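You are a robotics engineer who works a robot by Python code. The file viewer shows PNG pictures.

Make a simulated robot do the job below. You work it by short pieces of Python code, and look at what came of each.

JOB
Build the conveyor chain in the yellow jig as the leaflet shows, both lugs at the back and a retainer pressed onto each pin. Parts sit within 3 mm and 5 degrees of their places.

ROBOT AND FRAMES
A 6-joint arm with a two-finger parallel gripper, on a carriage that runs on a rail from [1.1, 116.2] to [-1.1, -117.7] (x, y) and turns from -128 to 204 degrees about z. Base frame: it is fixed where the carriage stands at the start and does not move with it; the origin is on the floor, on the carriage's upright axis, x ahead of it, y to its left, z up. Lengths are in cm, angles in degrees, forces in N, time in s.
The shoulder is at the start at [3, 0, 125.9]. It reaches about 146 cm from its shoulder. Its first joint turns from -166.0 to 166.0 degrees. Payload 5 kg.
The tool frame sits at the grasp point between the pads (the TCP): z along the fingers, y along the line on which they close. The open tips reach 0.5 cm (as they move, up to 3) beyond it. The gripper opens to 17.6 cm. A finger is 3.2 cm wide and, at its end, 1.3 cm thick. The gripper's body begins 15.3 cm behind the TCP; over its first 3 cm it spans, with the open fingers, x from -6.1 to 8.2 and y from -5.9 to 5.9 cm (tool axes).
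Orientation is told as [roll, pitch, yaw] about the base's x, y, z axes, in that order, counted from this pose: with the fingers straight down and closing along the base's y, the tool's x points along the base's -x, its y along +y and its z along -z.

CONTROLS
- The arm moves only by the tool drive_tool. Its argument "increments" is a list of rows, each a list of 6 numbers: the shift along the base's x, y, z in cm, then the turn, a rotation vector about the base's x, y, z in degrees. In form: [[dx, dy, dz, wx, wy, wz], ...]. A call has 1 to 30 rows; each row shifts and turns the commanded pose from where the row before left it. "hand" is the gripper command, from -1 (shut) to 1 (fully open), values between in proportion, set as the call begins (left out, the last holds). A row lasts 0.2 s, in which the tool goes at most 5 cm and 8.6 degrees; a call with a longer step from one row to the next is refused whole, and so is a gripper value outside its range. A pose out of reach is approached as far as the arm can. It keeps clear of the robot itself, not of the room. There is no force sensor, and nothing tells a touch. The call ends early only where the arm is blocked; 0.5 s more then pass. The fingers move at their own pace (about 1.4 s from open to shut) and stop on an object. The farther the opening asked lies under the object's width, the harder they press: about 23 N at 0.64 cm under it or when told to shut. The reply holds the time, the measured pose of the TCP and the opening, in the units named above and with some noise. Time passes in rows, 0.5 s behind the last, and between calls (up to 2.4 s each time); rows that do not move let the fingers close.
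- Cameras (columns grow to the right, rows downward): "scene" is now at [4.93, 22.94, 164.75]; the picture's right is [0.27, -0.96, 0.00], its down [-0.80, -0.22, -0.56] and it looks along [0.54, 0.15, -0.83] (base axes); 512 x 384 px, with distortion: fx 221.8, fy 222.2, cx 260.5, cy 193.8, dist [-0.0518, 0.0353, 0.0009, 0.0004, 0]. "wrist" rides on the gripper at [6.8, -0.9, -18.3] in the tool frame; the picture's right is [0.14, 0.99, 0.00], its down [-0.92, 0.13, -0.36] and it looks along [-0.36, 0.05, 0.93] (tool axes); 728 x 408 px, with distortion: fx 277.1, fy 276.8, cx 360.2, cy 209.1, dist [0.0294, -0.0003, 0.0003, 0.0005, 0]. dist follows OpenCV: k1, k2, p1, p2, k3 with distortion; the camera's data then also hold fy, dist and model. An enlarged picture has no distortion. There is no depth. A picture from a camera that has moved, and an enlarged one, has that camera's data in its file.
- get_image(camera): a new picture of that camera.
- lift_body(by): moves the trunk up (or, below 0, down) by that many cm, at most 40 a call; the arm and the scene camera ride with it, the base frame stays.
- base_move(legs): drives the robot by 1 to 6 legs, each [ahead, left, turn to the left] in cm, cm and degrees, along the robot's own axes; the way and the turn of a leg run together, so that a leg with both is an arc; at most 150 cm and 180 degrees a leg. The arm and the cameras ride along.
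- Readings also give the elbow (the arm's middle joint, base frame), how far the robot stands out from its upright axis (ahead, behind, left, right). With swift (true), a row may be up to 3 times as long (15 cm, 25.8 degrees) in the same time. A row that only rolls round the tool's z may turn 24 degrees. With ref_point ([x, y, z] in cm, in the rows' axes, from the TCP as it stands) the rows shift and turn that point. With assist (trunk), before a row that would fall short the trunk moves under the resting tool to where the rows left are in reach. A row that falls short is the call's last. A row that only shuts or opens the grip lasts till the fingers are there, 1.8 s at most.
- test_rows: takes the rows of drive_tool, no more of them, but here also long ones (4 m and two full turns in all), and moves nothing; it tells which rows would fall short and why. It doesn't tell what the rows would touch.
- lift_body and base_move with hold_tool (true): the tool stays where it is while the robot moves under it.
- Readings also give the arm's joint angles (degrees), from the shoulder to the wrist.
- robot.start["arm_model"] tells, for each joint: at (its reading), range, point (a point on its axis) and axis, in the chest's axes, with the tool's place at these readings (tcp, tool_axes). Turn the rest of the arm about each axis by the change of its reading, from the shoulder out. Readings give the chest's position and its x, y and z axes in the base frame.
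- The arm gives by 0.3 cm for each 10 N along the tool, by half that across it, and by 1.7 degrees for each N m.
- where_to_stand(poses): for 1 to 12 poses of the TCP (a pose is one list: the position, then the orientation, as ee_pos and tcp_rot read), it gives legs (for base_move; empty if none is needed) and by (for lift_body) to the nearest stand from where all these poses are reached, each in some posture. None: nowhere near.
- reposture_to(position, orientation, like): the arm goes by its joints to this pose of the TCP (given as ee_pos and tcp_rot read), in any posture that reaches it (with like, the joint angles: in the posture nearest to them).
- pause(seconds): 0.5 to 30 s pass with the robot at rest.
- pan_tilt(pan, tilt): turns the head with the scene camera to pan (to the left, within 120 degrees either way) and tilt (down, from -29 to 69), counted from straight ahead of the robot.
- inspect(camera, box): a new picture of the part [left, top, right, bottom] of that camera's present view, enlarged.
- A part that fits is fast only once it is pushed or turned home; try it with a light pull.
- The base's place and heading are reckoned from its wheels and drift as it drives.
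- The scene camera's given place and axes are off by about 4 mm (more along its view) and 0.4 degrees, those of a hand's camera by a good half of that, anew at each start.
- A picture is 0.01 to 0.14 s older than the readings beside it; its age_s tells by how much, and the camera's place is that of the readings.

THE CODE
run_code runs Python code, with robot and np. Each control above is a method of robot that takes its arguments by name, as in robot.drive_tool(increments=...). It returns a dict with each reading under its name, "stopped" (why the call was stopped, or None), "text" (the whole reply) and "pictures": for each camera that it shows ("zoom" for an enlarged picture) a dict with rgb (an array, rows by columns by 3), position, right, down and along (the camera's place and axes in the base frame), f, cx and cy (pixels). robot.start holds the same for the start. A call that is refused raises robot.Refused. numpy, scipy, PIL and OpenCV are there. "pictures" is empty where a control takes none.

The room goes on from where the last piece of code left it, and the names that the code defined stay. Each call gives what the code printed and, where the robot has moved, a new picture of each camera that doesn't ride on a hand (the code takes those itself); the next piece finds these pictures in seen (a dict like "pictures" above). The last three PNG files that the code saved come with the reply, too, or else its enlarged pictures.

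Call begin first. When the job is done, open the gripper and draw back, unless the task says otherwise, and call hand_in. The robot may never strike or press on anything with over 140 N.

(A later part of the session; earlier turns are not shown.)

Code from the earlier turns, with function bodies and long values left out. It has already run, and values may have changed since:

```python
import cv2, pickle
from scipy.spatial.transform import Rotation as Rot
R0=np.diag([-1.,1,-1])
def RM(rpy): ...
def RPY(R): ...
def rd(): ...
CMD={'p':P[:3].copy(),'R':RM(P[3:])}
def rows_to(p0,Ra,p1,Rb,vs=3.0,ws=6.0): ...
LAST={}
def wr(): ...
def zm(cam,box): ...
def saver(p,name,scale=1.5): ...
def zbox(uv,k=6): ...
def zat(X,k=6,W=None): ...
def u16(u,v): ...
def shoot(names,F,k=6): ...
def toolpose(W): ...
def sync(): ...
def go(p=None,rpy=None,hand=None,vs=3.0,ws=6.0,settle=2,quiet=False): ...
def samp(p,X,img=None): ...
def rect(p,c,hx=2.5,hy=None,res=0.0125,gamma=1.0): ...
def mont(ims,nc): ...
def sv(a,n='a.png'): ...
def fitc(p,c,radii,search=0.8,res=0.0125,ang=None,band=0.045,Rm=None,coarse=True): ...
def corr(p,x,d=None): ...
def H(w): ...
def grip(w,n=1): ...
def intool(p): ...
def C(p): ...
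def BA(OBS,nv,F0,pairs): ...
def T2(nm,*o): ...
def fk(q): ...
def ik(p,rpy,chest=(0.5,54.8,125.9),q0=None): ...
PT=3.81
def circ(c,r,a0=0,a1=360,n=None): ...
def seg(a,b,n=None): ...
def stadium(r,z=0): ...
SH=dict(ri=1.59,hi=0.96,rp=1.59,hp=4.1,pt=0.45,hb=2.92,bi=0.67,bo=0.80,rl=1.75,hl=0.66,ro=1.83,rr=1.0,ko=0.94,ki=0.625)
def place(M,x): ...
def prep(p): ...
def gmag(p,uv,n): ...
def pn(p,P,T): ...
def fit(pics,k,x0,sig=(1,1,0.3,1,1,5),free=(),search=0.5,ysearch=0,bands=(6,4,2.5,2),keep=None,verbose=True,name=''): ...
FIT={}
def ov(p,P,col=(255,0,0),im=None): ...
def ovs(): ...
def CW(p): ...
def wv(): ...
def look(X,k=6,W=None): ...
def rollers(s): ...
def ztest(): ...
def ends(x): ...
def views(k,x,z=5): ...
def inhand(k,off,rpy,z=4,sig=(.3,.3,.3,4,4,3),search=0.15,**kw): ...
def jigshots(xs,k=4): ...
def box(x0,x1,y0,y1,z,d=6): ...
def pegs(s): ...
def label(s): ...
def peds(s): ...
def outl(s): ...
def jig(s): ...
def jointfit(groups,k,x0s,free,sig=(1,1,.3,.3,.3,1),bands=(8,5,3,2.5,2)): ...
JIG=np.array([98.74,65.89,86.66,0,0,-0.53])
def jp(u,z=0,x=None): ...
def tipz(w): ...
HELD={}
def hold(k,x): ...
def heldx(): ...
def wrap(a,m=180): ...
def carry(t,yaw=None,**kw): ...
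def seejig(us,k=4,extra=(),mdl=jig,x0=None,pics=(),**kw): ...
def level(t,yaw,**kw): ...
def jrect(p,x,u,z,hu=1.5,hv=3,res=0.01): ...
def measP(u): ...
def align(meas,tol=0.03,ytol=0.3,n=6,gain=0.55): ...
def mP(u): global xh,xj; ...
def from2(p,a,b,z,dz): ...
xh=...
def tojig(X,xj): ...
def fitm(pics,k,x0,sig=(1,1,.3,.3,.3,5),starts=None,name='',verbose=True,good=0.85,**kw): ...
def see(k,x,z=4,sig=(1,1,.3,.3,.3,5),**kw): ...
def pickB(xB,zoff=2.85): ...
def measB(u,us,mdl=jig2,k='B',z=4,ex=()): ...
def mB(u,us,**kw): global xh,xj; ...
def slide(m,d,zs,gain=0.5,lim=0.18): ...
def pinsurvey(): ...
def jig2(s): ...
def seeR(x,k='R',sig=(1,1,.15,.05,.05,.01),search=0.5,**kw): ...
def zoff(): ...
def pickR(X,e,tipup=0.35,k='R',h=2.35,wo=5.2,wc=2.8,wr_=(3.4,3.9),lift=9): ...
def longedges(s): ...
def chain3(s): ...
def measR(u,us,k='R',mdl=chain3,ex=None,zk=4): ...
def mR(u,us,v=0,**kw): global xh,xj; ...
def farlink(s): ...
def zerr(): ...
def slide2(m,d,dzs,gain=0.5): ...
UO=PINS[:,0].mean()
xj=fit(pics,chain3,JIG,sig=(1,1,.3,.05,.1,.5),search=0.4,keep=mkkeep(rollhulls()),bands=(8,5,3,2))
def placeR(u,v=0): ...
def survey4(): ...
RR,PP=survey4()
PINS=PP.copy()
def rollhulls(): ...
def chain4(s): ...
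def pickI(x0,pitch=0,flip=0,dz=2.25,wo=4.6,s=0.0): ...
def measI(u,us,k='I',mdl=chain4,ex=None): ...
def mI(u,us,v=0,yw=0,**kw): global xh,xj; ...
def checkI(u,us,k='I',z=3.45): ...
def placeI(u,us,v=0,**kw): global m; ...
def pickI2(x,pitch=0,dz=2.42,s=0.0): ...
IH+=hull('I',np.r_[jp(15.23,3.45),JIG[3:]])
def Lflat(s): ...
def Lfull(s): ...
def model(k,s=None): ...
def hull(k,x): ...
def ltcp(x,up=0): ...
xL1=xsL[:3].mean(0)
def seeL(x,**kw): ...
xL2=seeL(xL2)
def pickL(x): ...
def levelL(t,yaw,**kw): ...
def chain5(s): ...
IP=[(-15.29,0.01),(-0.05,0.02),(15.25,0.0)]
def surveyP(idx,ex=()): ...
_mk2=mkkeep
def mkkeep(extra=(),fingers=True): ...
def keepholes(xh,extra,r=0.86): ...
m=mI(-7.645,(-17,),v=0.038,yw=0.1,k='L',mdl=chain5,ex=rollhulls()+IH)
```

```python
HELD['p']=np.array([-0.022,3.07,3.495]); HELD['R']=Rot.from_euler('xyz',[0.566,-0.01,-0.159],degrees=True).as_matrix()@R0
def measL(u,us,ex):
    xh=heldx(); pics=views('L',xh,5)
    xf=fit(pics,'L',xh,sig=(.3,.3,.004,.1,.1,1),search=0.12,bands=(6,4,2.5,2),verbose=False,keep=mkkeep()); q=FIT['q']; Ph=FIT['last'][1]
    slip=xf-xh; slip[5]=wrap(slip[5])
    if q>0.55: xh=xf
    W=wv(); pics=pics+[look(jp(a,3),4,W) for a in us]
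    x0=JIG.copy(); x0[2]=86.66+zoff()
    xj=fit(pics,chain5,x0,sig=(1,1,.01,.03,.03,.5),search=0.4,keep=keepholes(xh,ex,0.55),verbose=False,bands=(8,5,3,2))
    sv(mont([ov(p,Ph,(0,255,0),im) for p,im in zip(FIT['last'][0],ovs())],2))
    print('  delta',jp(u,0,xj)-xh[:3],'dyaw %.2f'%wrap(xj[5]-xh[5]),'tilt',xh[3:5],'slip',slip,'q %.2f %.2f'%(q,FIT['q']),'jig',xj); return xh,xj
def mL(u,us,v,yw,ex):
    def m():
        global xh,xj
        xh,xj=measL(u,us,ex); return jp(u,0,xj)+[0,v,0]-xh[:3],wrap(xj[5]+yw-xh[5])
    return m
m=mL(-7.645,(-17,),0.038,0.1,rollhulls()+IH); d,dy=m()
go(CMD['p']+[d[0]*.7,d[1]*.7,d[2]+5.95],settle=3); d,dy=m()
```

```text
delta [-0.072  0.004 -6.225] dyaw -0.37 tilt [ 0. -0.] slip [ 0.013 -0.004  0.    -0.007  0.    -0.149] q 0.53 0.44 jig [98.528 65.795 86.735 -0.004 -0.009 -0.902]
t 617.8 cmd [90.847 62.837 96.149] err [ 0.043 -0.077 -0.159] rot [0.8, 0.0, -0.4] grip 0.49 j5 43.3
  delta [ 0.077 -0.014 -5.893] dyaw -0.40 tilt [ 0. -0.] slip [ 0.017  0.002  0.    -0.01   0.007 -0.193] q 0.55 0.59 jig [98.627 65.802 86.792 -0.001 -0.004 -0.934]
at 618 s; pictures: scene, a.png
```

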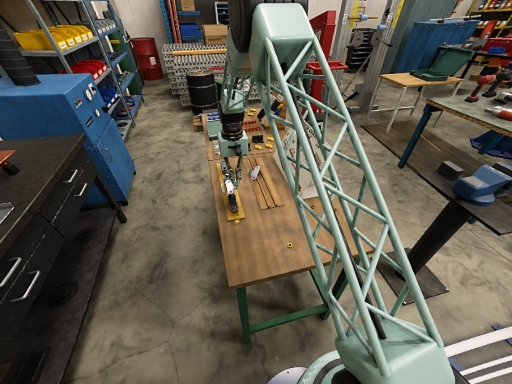

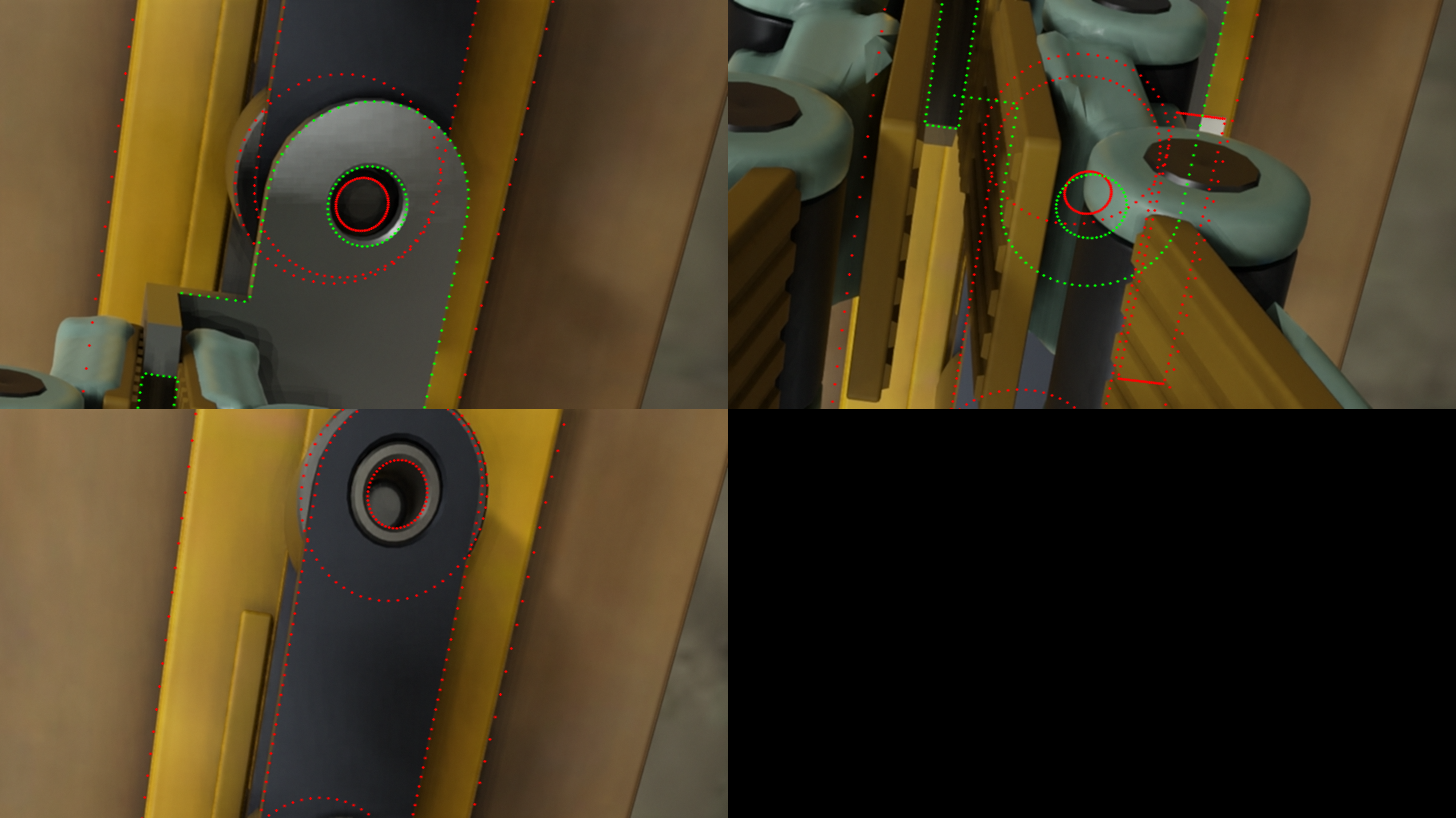

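```python
def bright(im,g=0.55): return (255*(im/255.)**g).astype(np.uint8)
def measL(u,v,yw):
    W=wv(); Rt=toolpose(wr())[1]
    xh=np.r_[CMD['p']+Rt@HELD['p'],Rot.from_matrix(Rt@HELD['R']).as_euler('xyz',degrees=True)]
    pics=views('L',xh,5); near=look(ends(xh)[0],6,W); pics[0]=near
    xf=fit(pics,'L',xh,sig=(.3,.3,.004,.1,.1,.3),search=0.1,bands=(6,4,2.5,2),verbose=False,keep=mkkeep()); q=FIT['q']; Ph=FIT['last'][1]
    slip=xf-xh; h=ends(xf)[0]
    zp=86.66+zoff()+5.22
    def kp(p,P):
        o=p['position']; ins=np.ones(len(P),bool)
        for dz in(0,-0.42):
            Q=o+(P-o)*((h[2]+dz-o[2])/(P[:,2]-o[2]))[:,None]; ins&=(np.linalg.norm(Q[:,:2]-h[:2],axis=1)<0.55)|(P[:,2]>h[2]+dz)
        return ins
    xp=fit([near],'pin',np.r_[h[:2],zp,0,0,0],sig=(.5,.5,.002,.01,.01,.01),search=0.21,bands=(4,2.5,2),verbose=False,keep=kp); qp=FIT['q']
    im=ov(near,Ph,(0,255,0),ov(near,FIT['last'][1],(255,0,0),bright(near['rgb'])))
    sv(mont([im,bright(near['rgb'])],2))
    dy=wrap(JY+yw-xf[5]); dn=xp[:3]-h; d=dn+[0,np.radians(dy)*PT,0]; d[2]=zp-5.22-xf[2]
    print('  near',dn[:2],'centre',d,'dyaw %.2f'%dy,'slip',slip,'q %.2f %.2f'%(q,qp)); return d,dy
JY=-0.55
m=lambda: measL(-7.645,0,0.1)
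d,dy=m()
```

```text
near [0.076 0.197] centre [ 0.076  0.199 -5.899] dyaw 0.02 slip [ 0.026  0.    -0.    -0.017 -0.002 -0.074] q 0.50 0.38
at 618 s; pictures: a.png
```

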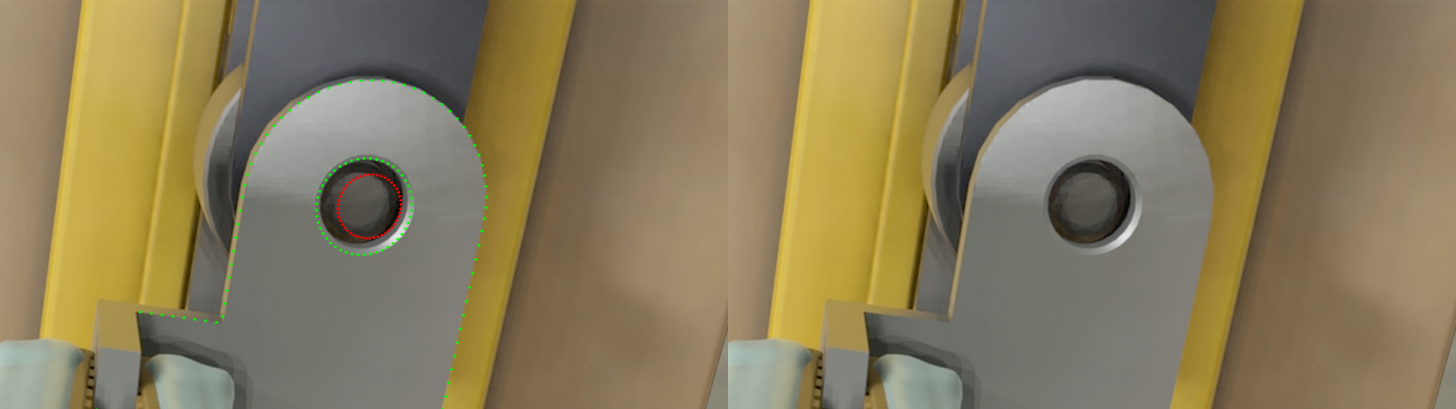

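```python
SH['hl']=0.652
def measL(u,v,yw,us):
    W=wv(); Rt=toolpose(wr())[1]
    xh=np.r_[CMD['p']+Rt@HELD['p'],Rot.from_matrix(Rt@HELD['R']).as_euler('xyz',degrees=True)]
    pics=views('L',xh,5); near=look(ends(xh)[0],6,W); pics[0]=near
    xf=fit(pics,'L',xh,sig=(.3,.3,.004,.1,.1,.3),search=0.1,bands=(6,4,2.5,2),verbose=False,keep=mkkeep()); q=FIT['q']; Ph=FIT['last'][1]
    slip=xf-xh; h=ends(xf)[0]
    pics+=[look(jp(a,3),4,W) for a in us]
    x0=JIG.copy(); x0[2]=86.66+zoff(); x0[5]=JY
    xj=fit(pics,chain5,x0,sig=(1,1,.02,.03,.03,.02),search=0.3,keep=keepholes(xf,rollhulls()+IH,0.55),verbose=False,bands=(8,5,3,2)); qj=FIT['q']; Pj=FIT['last'][1]
    # pin top as a bright disc
    pp=jp(u-PT,5.22,xj)+[0,v,0]; im=rect(near,pp,0.8,res=0.01).astype(np.float32).mean(2)
    yy,xx=np.mgrid[-55:56,-55:56]*0.01; rr=np.hypot(xx,yy); T=((rr>0.33)&(rr<0.42))*1.; T2=((rr>0.44)&(rr<0.53))*1.
    c=cv2.matchTemplate(np.log(im+4),(T/T.sum()-T2/T2.sum()).astype(np.float32),cv2.TM_CCORR); i,j=np.unravel_index(c.argmax(),c.shape)
    pd=pp+np.r_[(i+55-79.5)*.01,(j+55-79.5)*.01,0]
    im=ov(near,Ph,(0,255,0),ov(near,circ(pp,.43)[:,:3],(255,0,0),ov(near,circ(pd,.43)[:,:3],(0,128,255),bright(near['rgb']))))
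    sv(mont([im,bright(near['rgb']),ov(pics[1],Pj),ov(pics[2],Pj)],2))
    dy=wrap(xj[5]+yw-xf[5]); d=jp(u,0,xj)+[0,v,0]-xf[:3]
    print('  delta',d,'near by jig',(pp-h)[:2],'by disc',(pd-h)[:2],'dyaw %.2f'%dy,'slip',slip,'q %.2f %.2f'%(q,qj)); return d,dy
m=lambda: measL(-7.645,0.038,0.1,(-17,))
d,dy=m()
go(CMD['p']+[0.05,0,0],settle=3,quiet=True); d,dy=m()
```

```text
delta [ 0.08   0.023 -5.903] near by jig [0.08  0.043] by disc [0.075 0.058] dyaw -0.16 slip [ 0.012  0.011 -0.    -0.031 -0.016  0.109] q 0.69 0.59
  delta [-0.069  0.109 -6.033] near by jig [-0.071  0.122] by disc [0.024 0.127] dyaw -0.10 slip [ 0.012  0.011 -0.    -0.03  -0.015  0.11 ] q 0.69 0.55
at 619 s; pictures: scene, a.png
```

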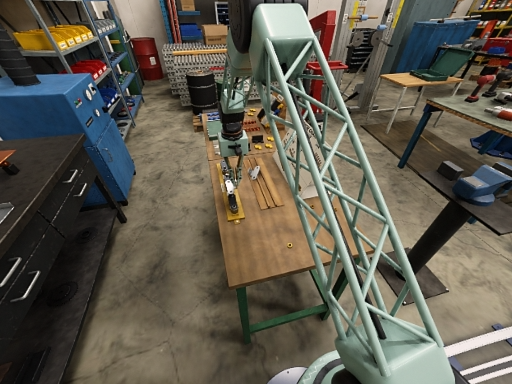

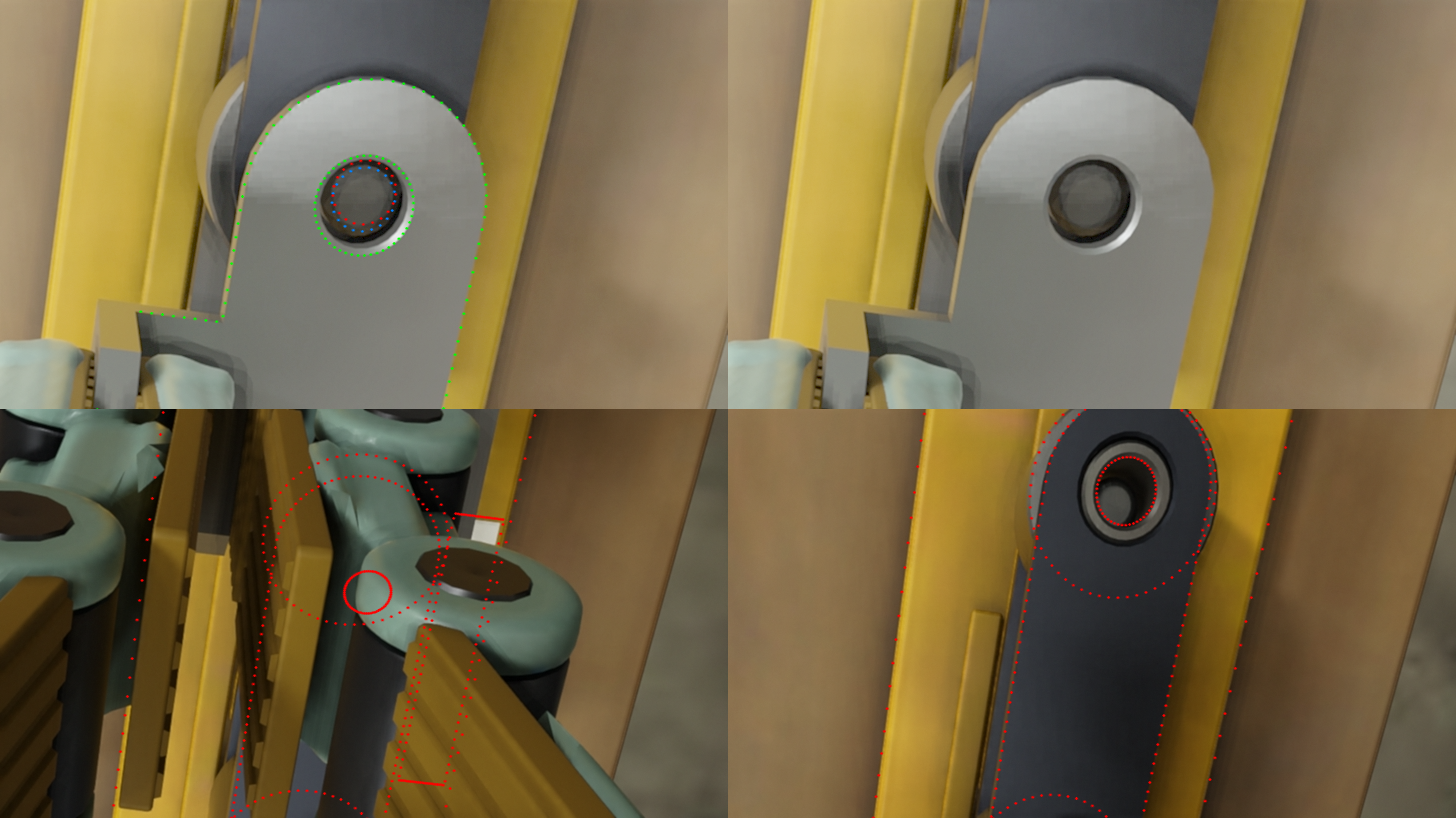

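```python
_measL=measL
import inspect as _i
def measL(u,v,yw,us,usedisc=True):
    W=wv(); Rt=toolpose(wr())[1]
    xh=np.r_[CMD['p']+Rt@HELD['p'],Rot.from_matrix(Rt@HELD['R']).as_euler('xyz',degrees=True)]
    pics=views('L',xh,5); near=look(ends(xh)[0],6,W); pics[0]=near
    xf=fit(pics,'L',xh,sig=(.3,.3,.004,.1,.1,.3),search=0.1,bands=(6,4,2.5,2),verbose=False,keep=mkkeep()); q=FIT['q']; Ph=FIT['last'][1]
    slip=xf-xh; h=ends(xf)[0]
    pics+=[look(jp(a,3),4,W) for a in us]
    x0=JIG.copy(); x0[2]=86.66+zoff(); x0[5]=JY
    xj=fit(pics,chain5,x0,sig=(1,1,.02,.03,.03,.02),search=0.3,keep=keepholes(xf,rollhulls()+IH,0.55),verbose=False,bands=(8,5,3,2)); qj=FIT['q']; Pj=FIT['last'][1]
    pp=jp(u-PT,5.22,xj)+[0,v,0]; im=rect(near,pp,0.8,res=0.01).astype(np.float32).mean(2)
    yy,xx=np.mgrid[-55:56,-55:56]*0.01; rr=np.hypot(xx,yy); T=((rr>0.33)&(rr<0.42))*1.; T2=((rr>0.44)&(rr<0.53))*1.
    c=cv2.matchTemplate(np.log(im+4),(T/T.sum()-T2/T2.sum()).astype(np.float32),cv2.TM_CCORR); i,j=np.unravel_index(c.argmax(),c.shape)
    pd=pp+np.r_[(i+55-79.5)*.01,(j+55-79.5)*.01,0]
    im=ov(near,Ph,(0,255,0),ov(near,circ(pp,.43)[:,:3],(255,0,0),ov(near,circ(pd,.43)[:,:3],(0,128,255),bright(near['rgb']))))
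    sv(mont([im,bright(near['rgb']),ov(pics[1],Pj),ov(pics[2],Pj)],2))
    dy=wrap(xj[5]+yw-xf[5]); d=jp(u,0,xj)+[0,v,0]-xf[:3]
    print('  delta',d,'near by jig',(pp-h)[:2],'by disc',(pd-h)[:2],'dyaw %.2f'%dy,'slip',slip,'q %.2f %.2f'%(q,qj))
    if np.linalg.norm(pd-pp)<0.14: d=d+(pd-pp)
    return d,dy
go(CMD['p']+[0,0.08,0],settle=3,quiet=True)
d,dy=align(m,tol=0.05,ytol=0.4,n=7,gain=0.7)
if np.abs(d[:2]).max()<0.07:
    z0=zerr(); go(CMD['p']+[0,0,d[2]+5.35],vs=0.2,settle=3,quiet=True); d,dy=m(); print(z0,zerr())
```

```text
delta [-0.061 -0.007 -5.946] near by jig [-0.06  0.01] by disc [0.025 0.055] dyaw -0.15 slip [ 0.011  0.008 -0.    -0.029 -0.013  0.115] q 0.69 0.52
  delta [ 0.024 -0.047 -5.312] near by jig [ 0.024 -0.032] by disc [ 0.019 -0.037] dyaw -0.10 slip [ 0.012  0.008 -0.    -0.03  -0.015  0.059] q 0.65 0.59
-0.09545679016781605 -0.12733608927780438
at 621 s; pictures: scene, a.png
```

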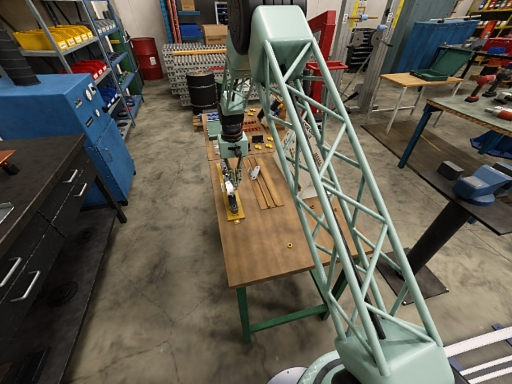

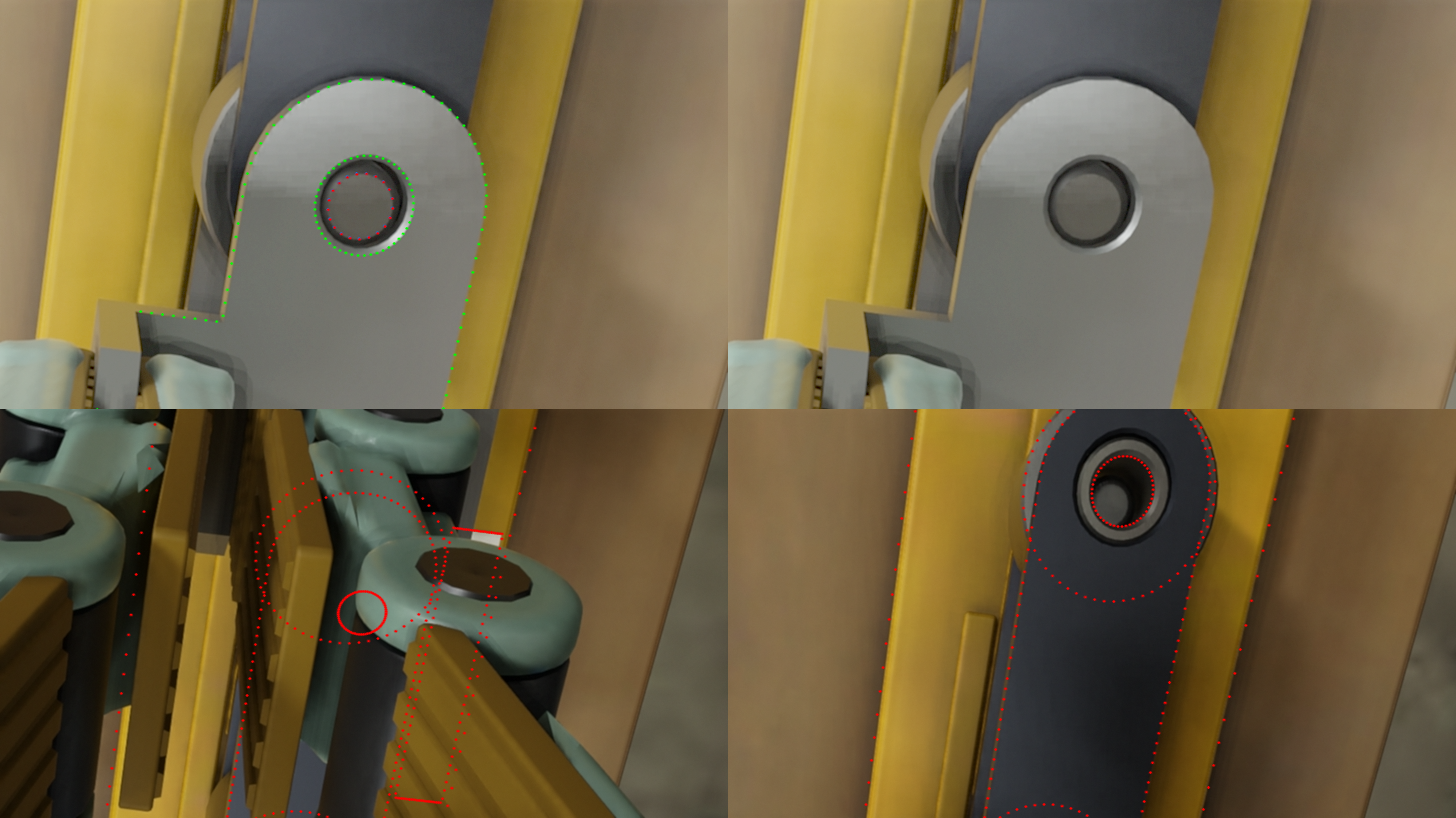

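```python
def finishL(u,d):
    z0=zerr()
    for zt in(4.7,4.15,3.85):
        go(CMD['p']+[0,0,d[2]+zt],vs=0.25,settle=3,quiet=True); d,dy=m(); print('   zerr',zerr())
        if -d[2]>max(zt,3.94)+0.15: print('NOT FOLLOWING'); return False
    go(CMD['p']+[0,0,0.08],settle=1,quiet=True)
    print(grip(2.0,3)); go(CMD['p']+[0,0,4.5],vs=1,settle=1,quiet=True)
    go(jp(u+1,13),[0,0,JY],hand=H(10),settle=4,quiet=True)
    x0=np.r_[jp(u,3.94),0,0,JY]; pics=views('L',x0,5)
    x=fitm(pics,'L',x0,sig=(.3,.3,.2,1.5,2,2),search=0.3,keep=mkkeep(),verbose=False); q=FIT['q']; Ph=FIT['last'][1]
    W=wv(); pics+=[look(jp(a,3),4,W) for a in(u-8,u+10)]
    xj=fit(pics,chain5,JIG,sig=(1,1,.3,.05,.1,.5),search=0.4,keep=mkkeep(rollhulls()+IH+hull('L',x)),verbose=False,bands=(8,5,3,2))
    print('in jig',tojig(x[:3],xj),x[3:]-xj[3:],'q %.2f %.2f'%(q,FIT['q']))
    sv(mont([ov(p,Ph,(0,255,0),im) for p,im in zip(FIT['last'][0],ovs())],2),'c.png'); return True
finishL(-7.645,d)
```

```text
delta [ 0.032 -0.024 -4.831] near by jig [ 0.032 -0.001] by disc [-0.143 -0.126] dyaw -0.24 slip [ 0.011  0.006 -0.    -0.03  -0.013  0.12 ] q 0.65 0.80
   zerr 0.0011964545425655615
  delta [-0.012 -0.034 -4.071] near by jig [-0.013 -0.023] by disc [-0.238 -0.268] dyaw -0.10 slip [ 0.013  0.004 -0.    -0.024 -0.007  0.08 ] q 0.61 0.64
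   zerr -0.093184241933983
  delta [-0.009 -0.036 -4.078] near by jig [-0.011 -0.02 ] by disc [-0.236 -0.265] dyaw -0.14 slip [ 0.013  0.021 -0.    -0.023 -0.008  0.104] q 0.68 0.71
   zerr 0.11733360311779961
1.99
in jig [-7.625  0.091  3.959] [0.616 0.054 0.2  ] q 0.85 0.73
at 629 s; pictures: scene, a.png, c.png
```

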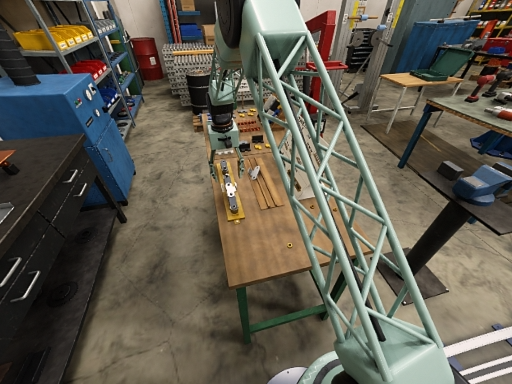

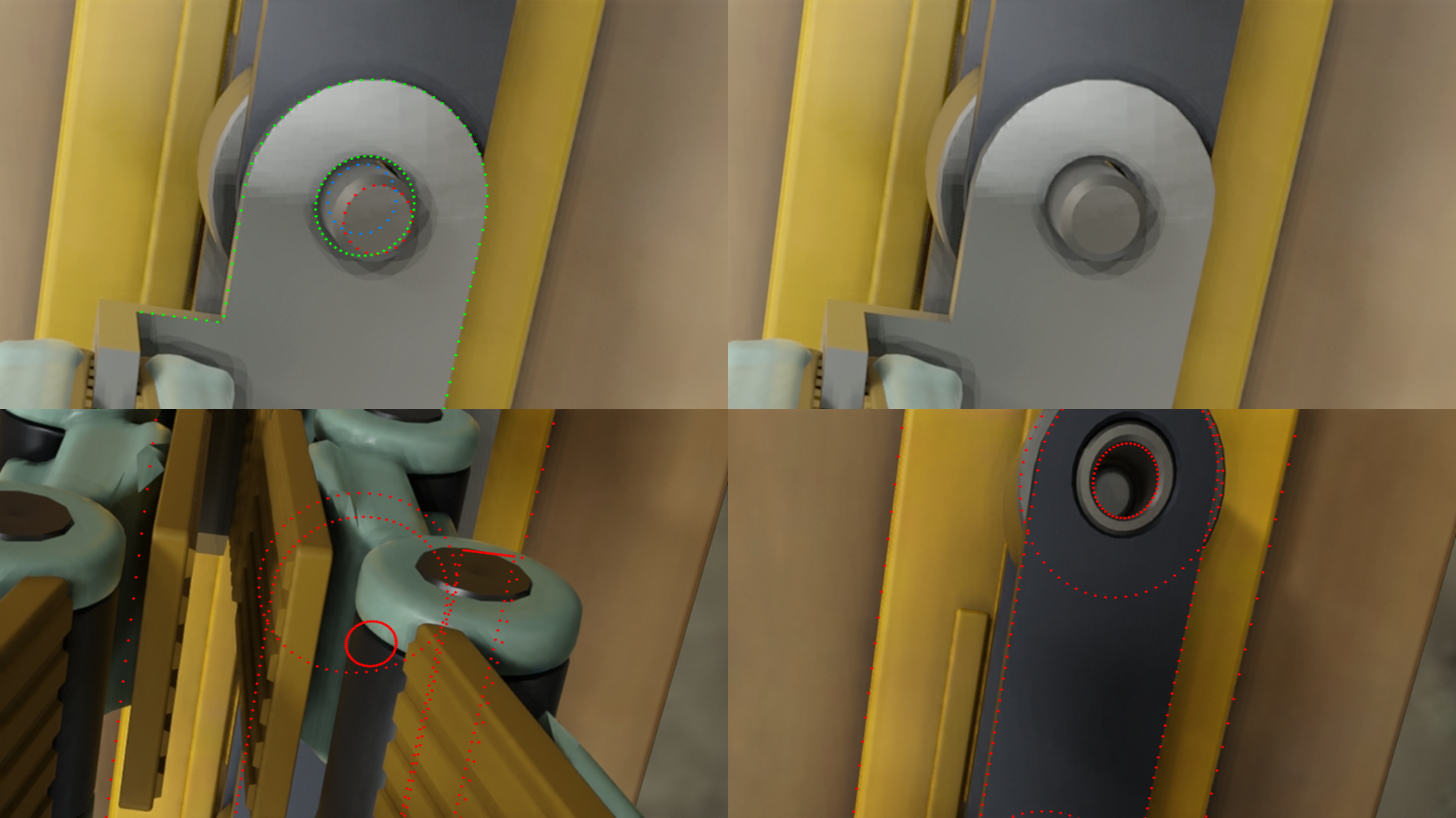

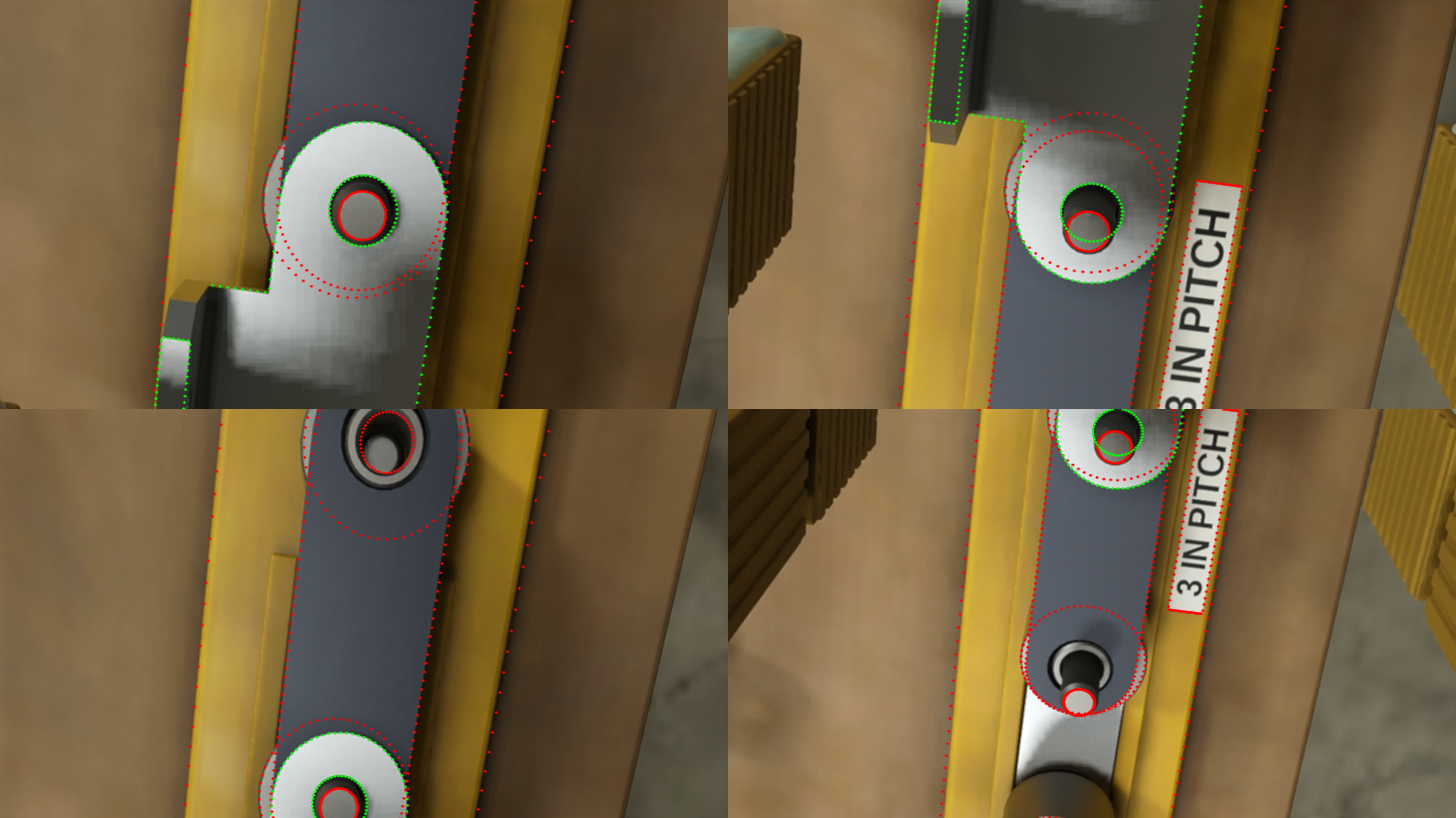

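```python
IH+=hull('L',np.r_[jp(-7.63,3.95)+[0,.07,0],0,0,JY])
go([98,60,104],[0,0,75],hand=H(5),vs=2,ws=6,settle=0,quiet=True)
go(ltcp(xL1,9),xL1[3:],vs=2,ws=5,settle=0,quiet=True)
go(ltcp(xL1,5.5),vs=1.5,settle=4)
xL1=seeL(xL1); sv(mont(ovs(),2))
```

```text
t 636.9 cmd [107.142  54.983  94.996] err [-0.132 -0.013 -0.076] rot [19.3, 10.5, 150.8] grip 5.05 j5 66.9
L [105.597  49.173  87.663  19.2    10.811 150.879] q 0.82
at 637 s; pictures: scene, a.png
```

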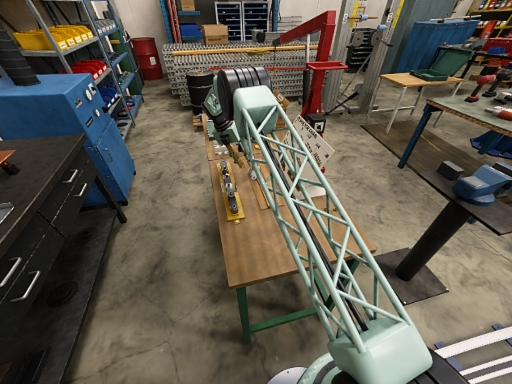

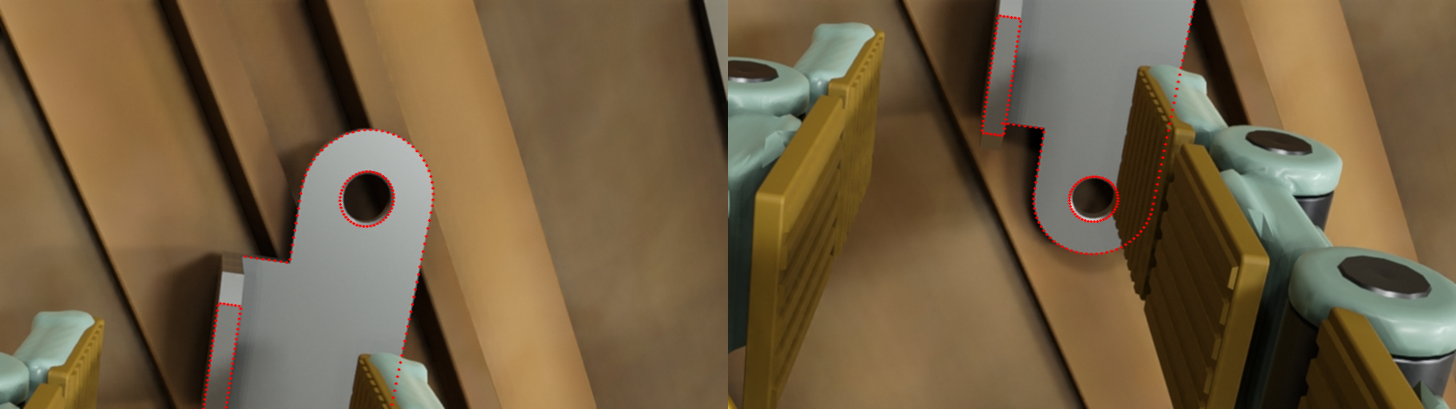

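```python
pickL(xL1)
```

```text
L [105.621  49.075  87.696  19.363  10.936 150.884] q 0.87
t 640.1 cmd [107.201  52.807  89.948] err [-0.161  0.123 -0.018] rot [19.2, 11.0, 150.8] grip 2.12 j5 62.9
L [105.6    49.091  87.665  19.206  11.074 150.911] q 0.86
off [-0.033  0.015 -0.021]
grip 0.48
L [105.558  49.015  90.151  18.364  10.858 151.145] q 0.86
in hand [-0.034  3.106  3.565] [ 1.048  0.012 -0.267]
at 643 s; pictures: scene, b.png
```

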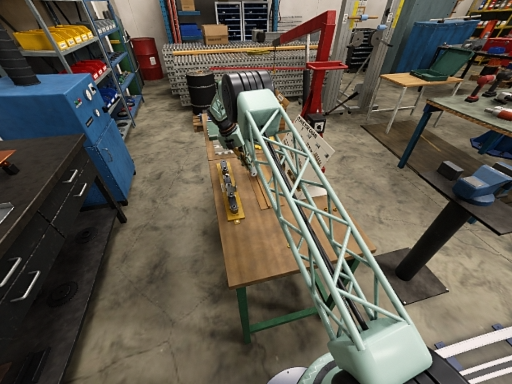

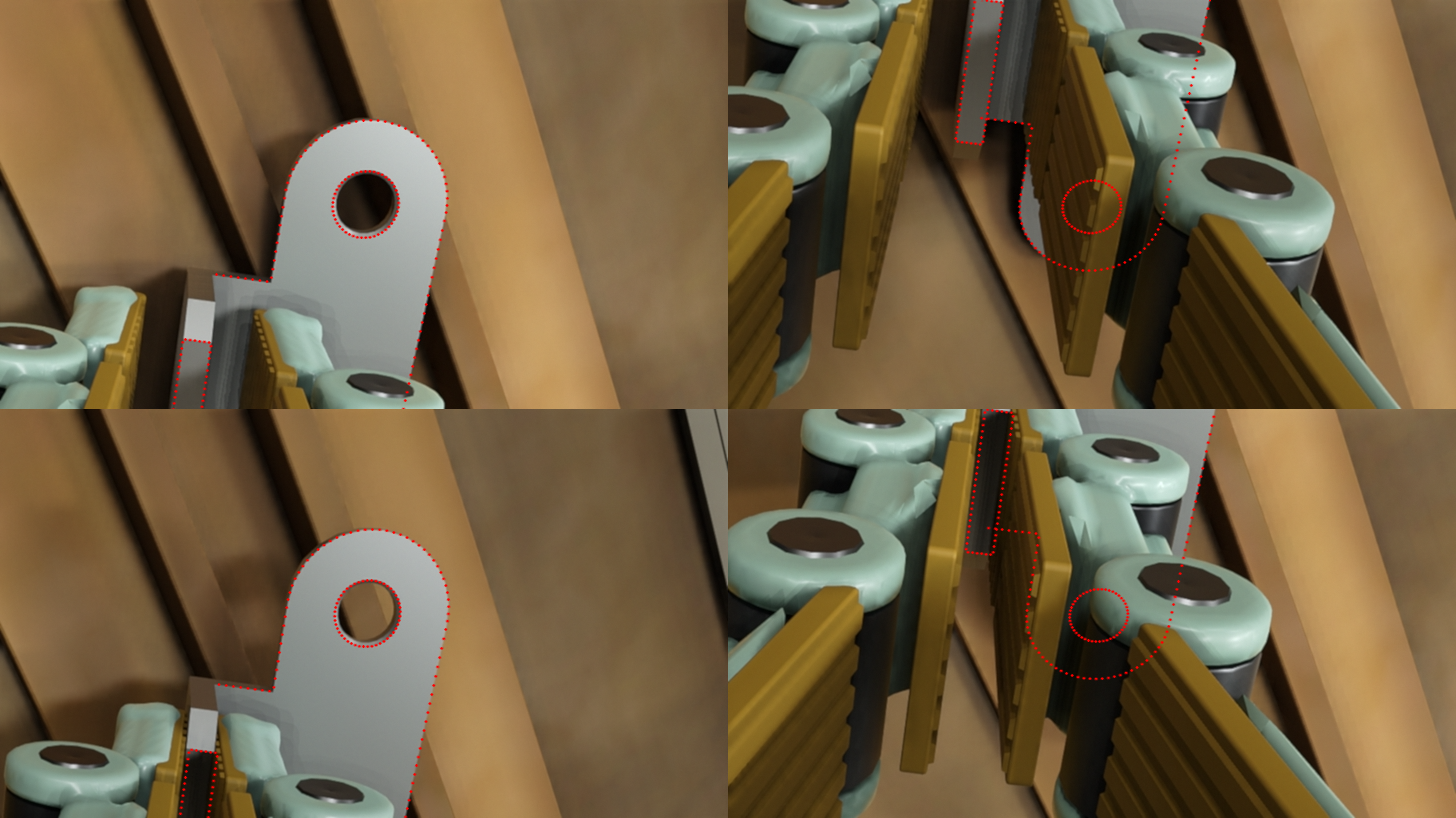

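```python
HELD['p']=np.array([-0.03,3.085,3.53]); HELD['R']=Rot.from_euler('xyz',[0.5,0,-0.2],degrees=True).as_matrix()@R0
go(CMD['p']+[0,0,7],vs=1.5,settle=0,quiet=True)
levelL([103,53,98],90,vs=1.5,ws=4,settle=0,quiet=True)
levelL([106,58.5,96.5],JY,vs=1.5,ws=4,settle=4)
pp=surveyP([2,3],hull('L',heldx()))
PINS[2:]=pp
u=pp[:,0].mean(); yw=np.degrees((pp[1,1]-pp[0,1])/7.62); v=pp[:,1].mean(); print(u,v,yw)
levelL(jp(u,9.5)+[0,v,0],JY+yw,vs=1.5,settle=0,quiet=True)
levelL(jp(u,6.15)+[0,v,0],JY+yw,vs=0.8,settle=4)
uL,vL,yL=u,v,yw
m=lambda: measL(uL,vL,yL,(-2,)); d,dy=m()
```

```text
t 654.2 cmd [105.929  55.385 100.003] err [-0.089  0.305 -0.273] rot [0.3, 0.2, -0.8] grip 0.48 j5 63.1
jig [98.708 65.632 86.95  -0.075  0.03  -0.771] inl 0.71 rms 0.43 
2 [3.794 0.065 5.22 ] was [3.795 0.069 5.22 ] 0.9791666666666666
3 [11.414  0.051  5.22 ] was [11.402  0.033  5.22 ] 1.0
7.604134567988932 0.05824845482891168 -0.10708437329019918
t 657.7 cmd [106.127  62.673  96.313] err [-0.087  0.237 -0.273] rot [0.6, -0.1, -0.9] grip 0.48 j5 61.1
  delta [ 0.067 -0.207 -5.897] near by jig [ 0.068 -0.192] by disc [0.073 0.023] dyaw -0.29 slip [ 0.002  0.019 -0.    -0.03  -0.016  0.221] q 0.81 0.70
at 658 s; pictures: scene, a.png
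```

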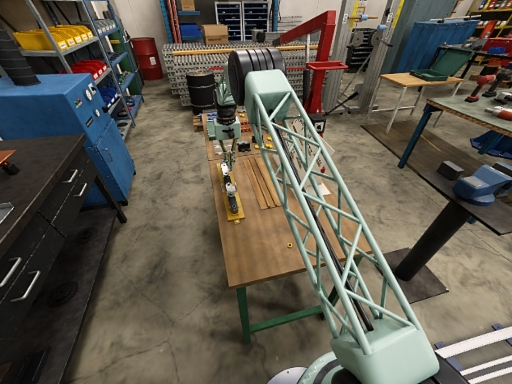

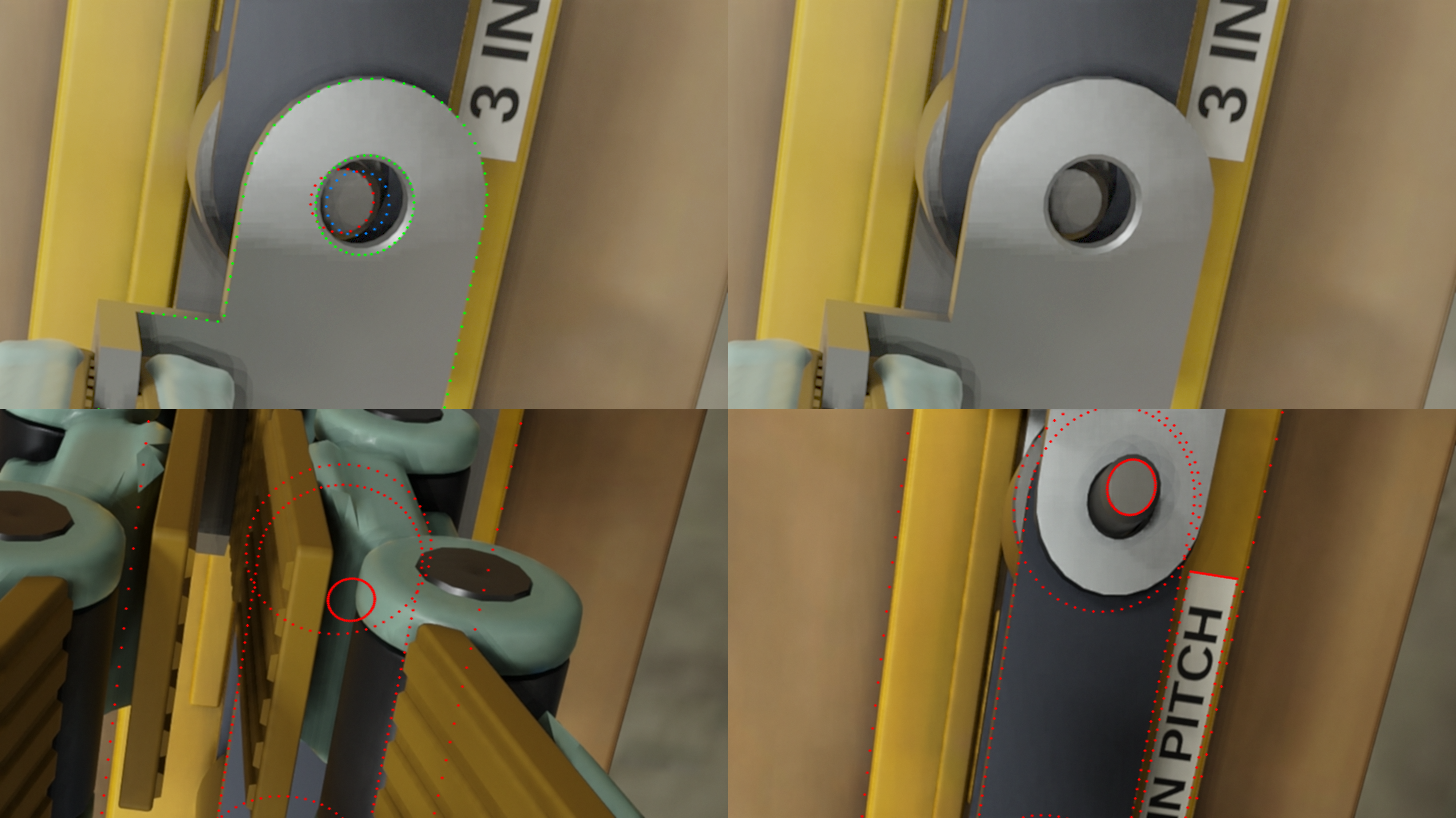

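```python
go(CMD['p']+[0.04,-0.15,0],CMD['e']+[0,0,-0.15],settle=3,quiet=True)
d,dy=align(m,tol=0.05,ytol=0.4,n=7,gain=0.7)
```

```text
delta [-0.003 -0.09  -5.85 ] near by jig [-0.002 -0.073] by disc [ 0.023 -0.028] dyaw -0.31 slip [ 0.002  0.016 -0.    -0.031 -0.017  0.213] q 0.74 0.64
at 659 s; pictures: scene, a.png
```

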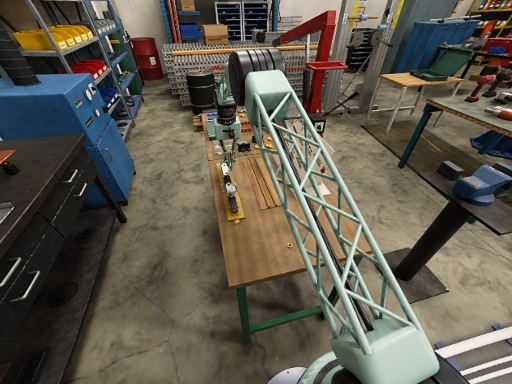

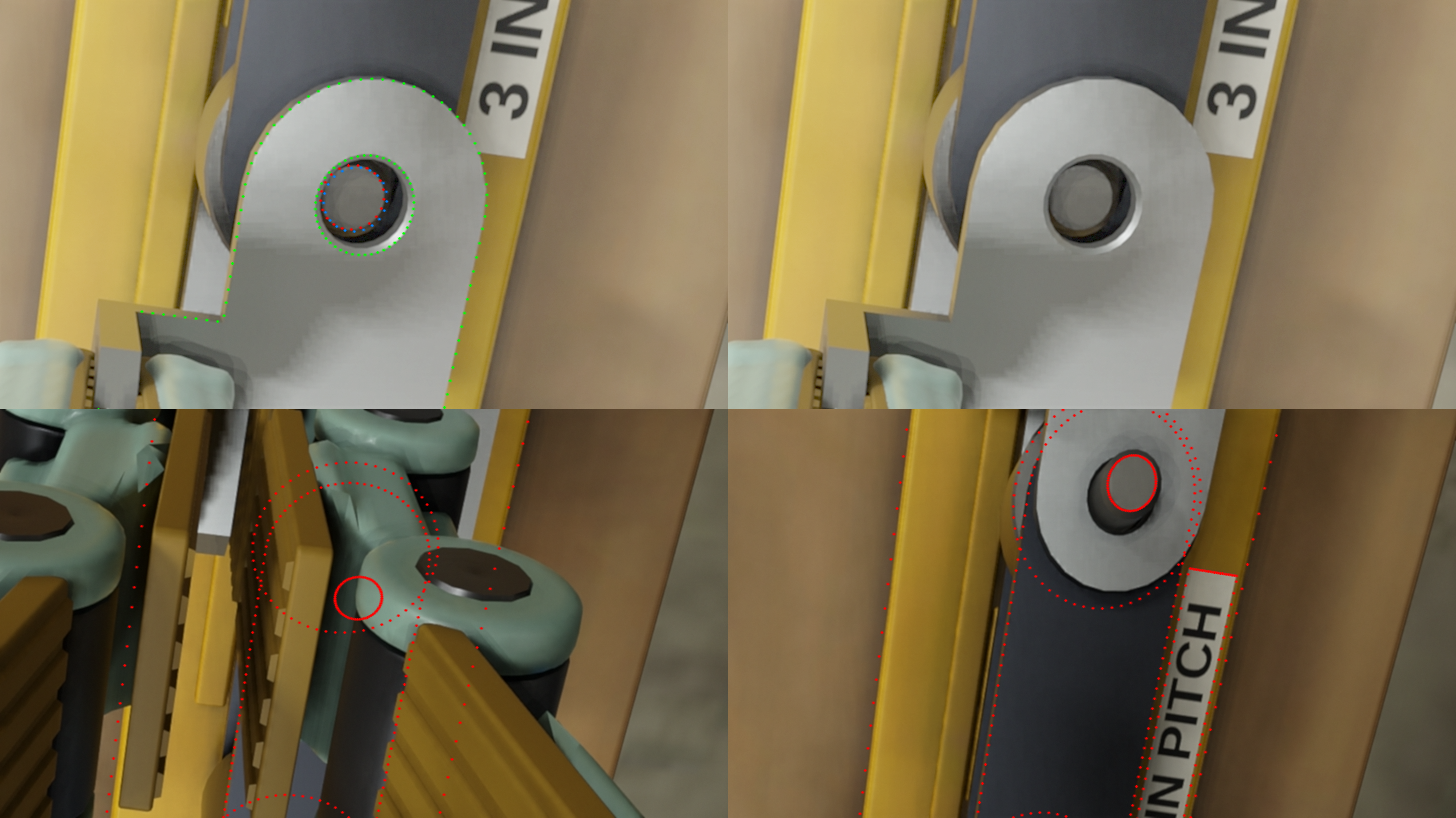

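```python
go(CMD['p']+[0,-0.05,0],CMD['e']+[0,0,-0.12],settle=3,quiet=True); d,dy=m()
z0=zerr(); go(CMD['p']+[0,0,d[2]+5.35],vs=0.2,settle=3,quiet=True); d,dy=m(); print(z0,zerr())
```

```text
delta [-0.011  0.017 -5.913] near by jig [-0.011 -0.007] by disc [0.004 0.018] dyaw 0.28 slip [ 0.001  0.013 -0.    -0.03  -0.016  0.154] q 0.75 0.69
  delta [-0.02   0.014 -5.292] near by jig [-0.021 -0.015] by disc [-0.026 -0.02 ] dyaw 0.32 slip [ 0.001  0.015 -0.    -0.03  -0.017  0.187] q 0.82 0.68
-0.21479548932782677 -0.2685131231998099
at 661 s; pictures: scene, a.png
```

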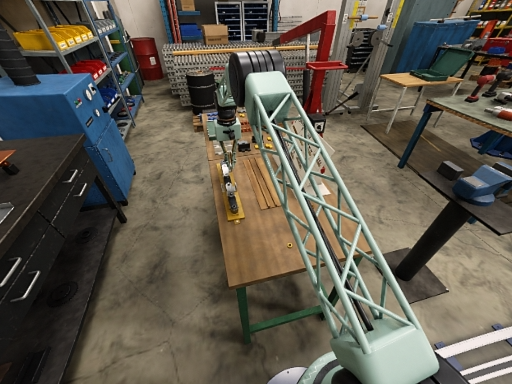

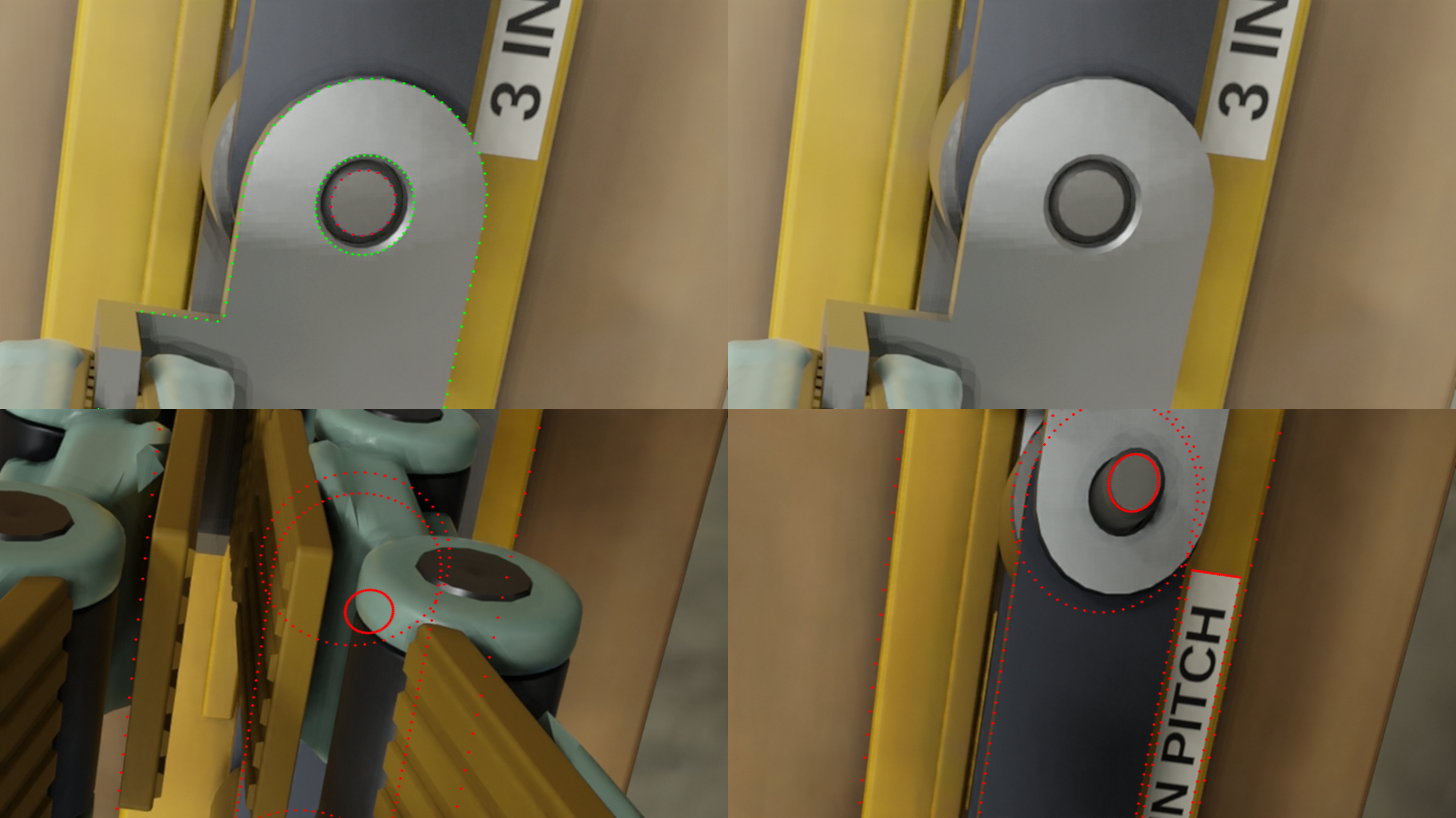

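```python
finishL(uL,d)
```

```text
delta [-0.027 -0.034 -4.611] near by jig [-0.029 -0.056] by disc [-0.004 -0.021] dyaw 0.25 slip [-0.     0.018 -0.001 -0.034 -0.021  0.212] q 0.88 0.64
   zerr -0.3925866785722434
  delta [ 0.024 -0.025 -4.17 ] near by jig [ 0.024 -0.052] by disc [-0.211 -0.247] dyaw 0.29 slip [ 0.002  0.018 -0.    -0.032 -0.017  0.206] q 0.77 0.67
   zerr -0.35191050854555783
  delta [ 0.028 -0.016 -4.025] near by jig [ 0.027 -0.049] by disc [ 0.032 -0.044] dyaw 0.43 slip [ 0.002  0.018 -0.001 -0.031 -0.021  0.083] q 0.71 0.66
   zerr -0.1625326491030421
1.99
in jig [7.58  0.052 3.973] [ 0.591  0.016 -0.754] q 0.90 0.71
at 669 s; pictures: scene, a.png, c.png
```

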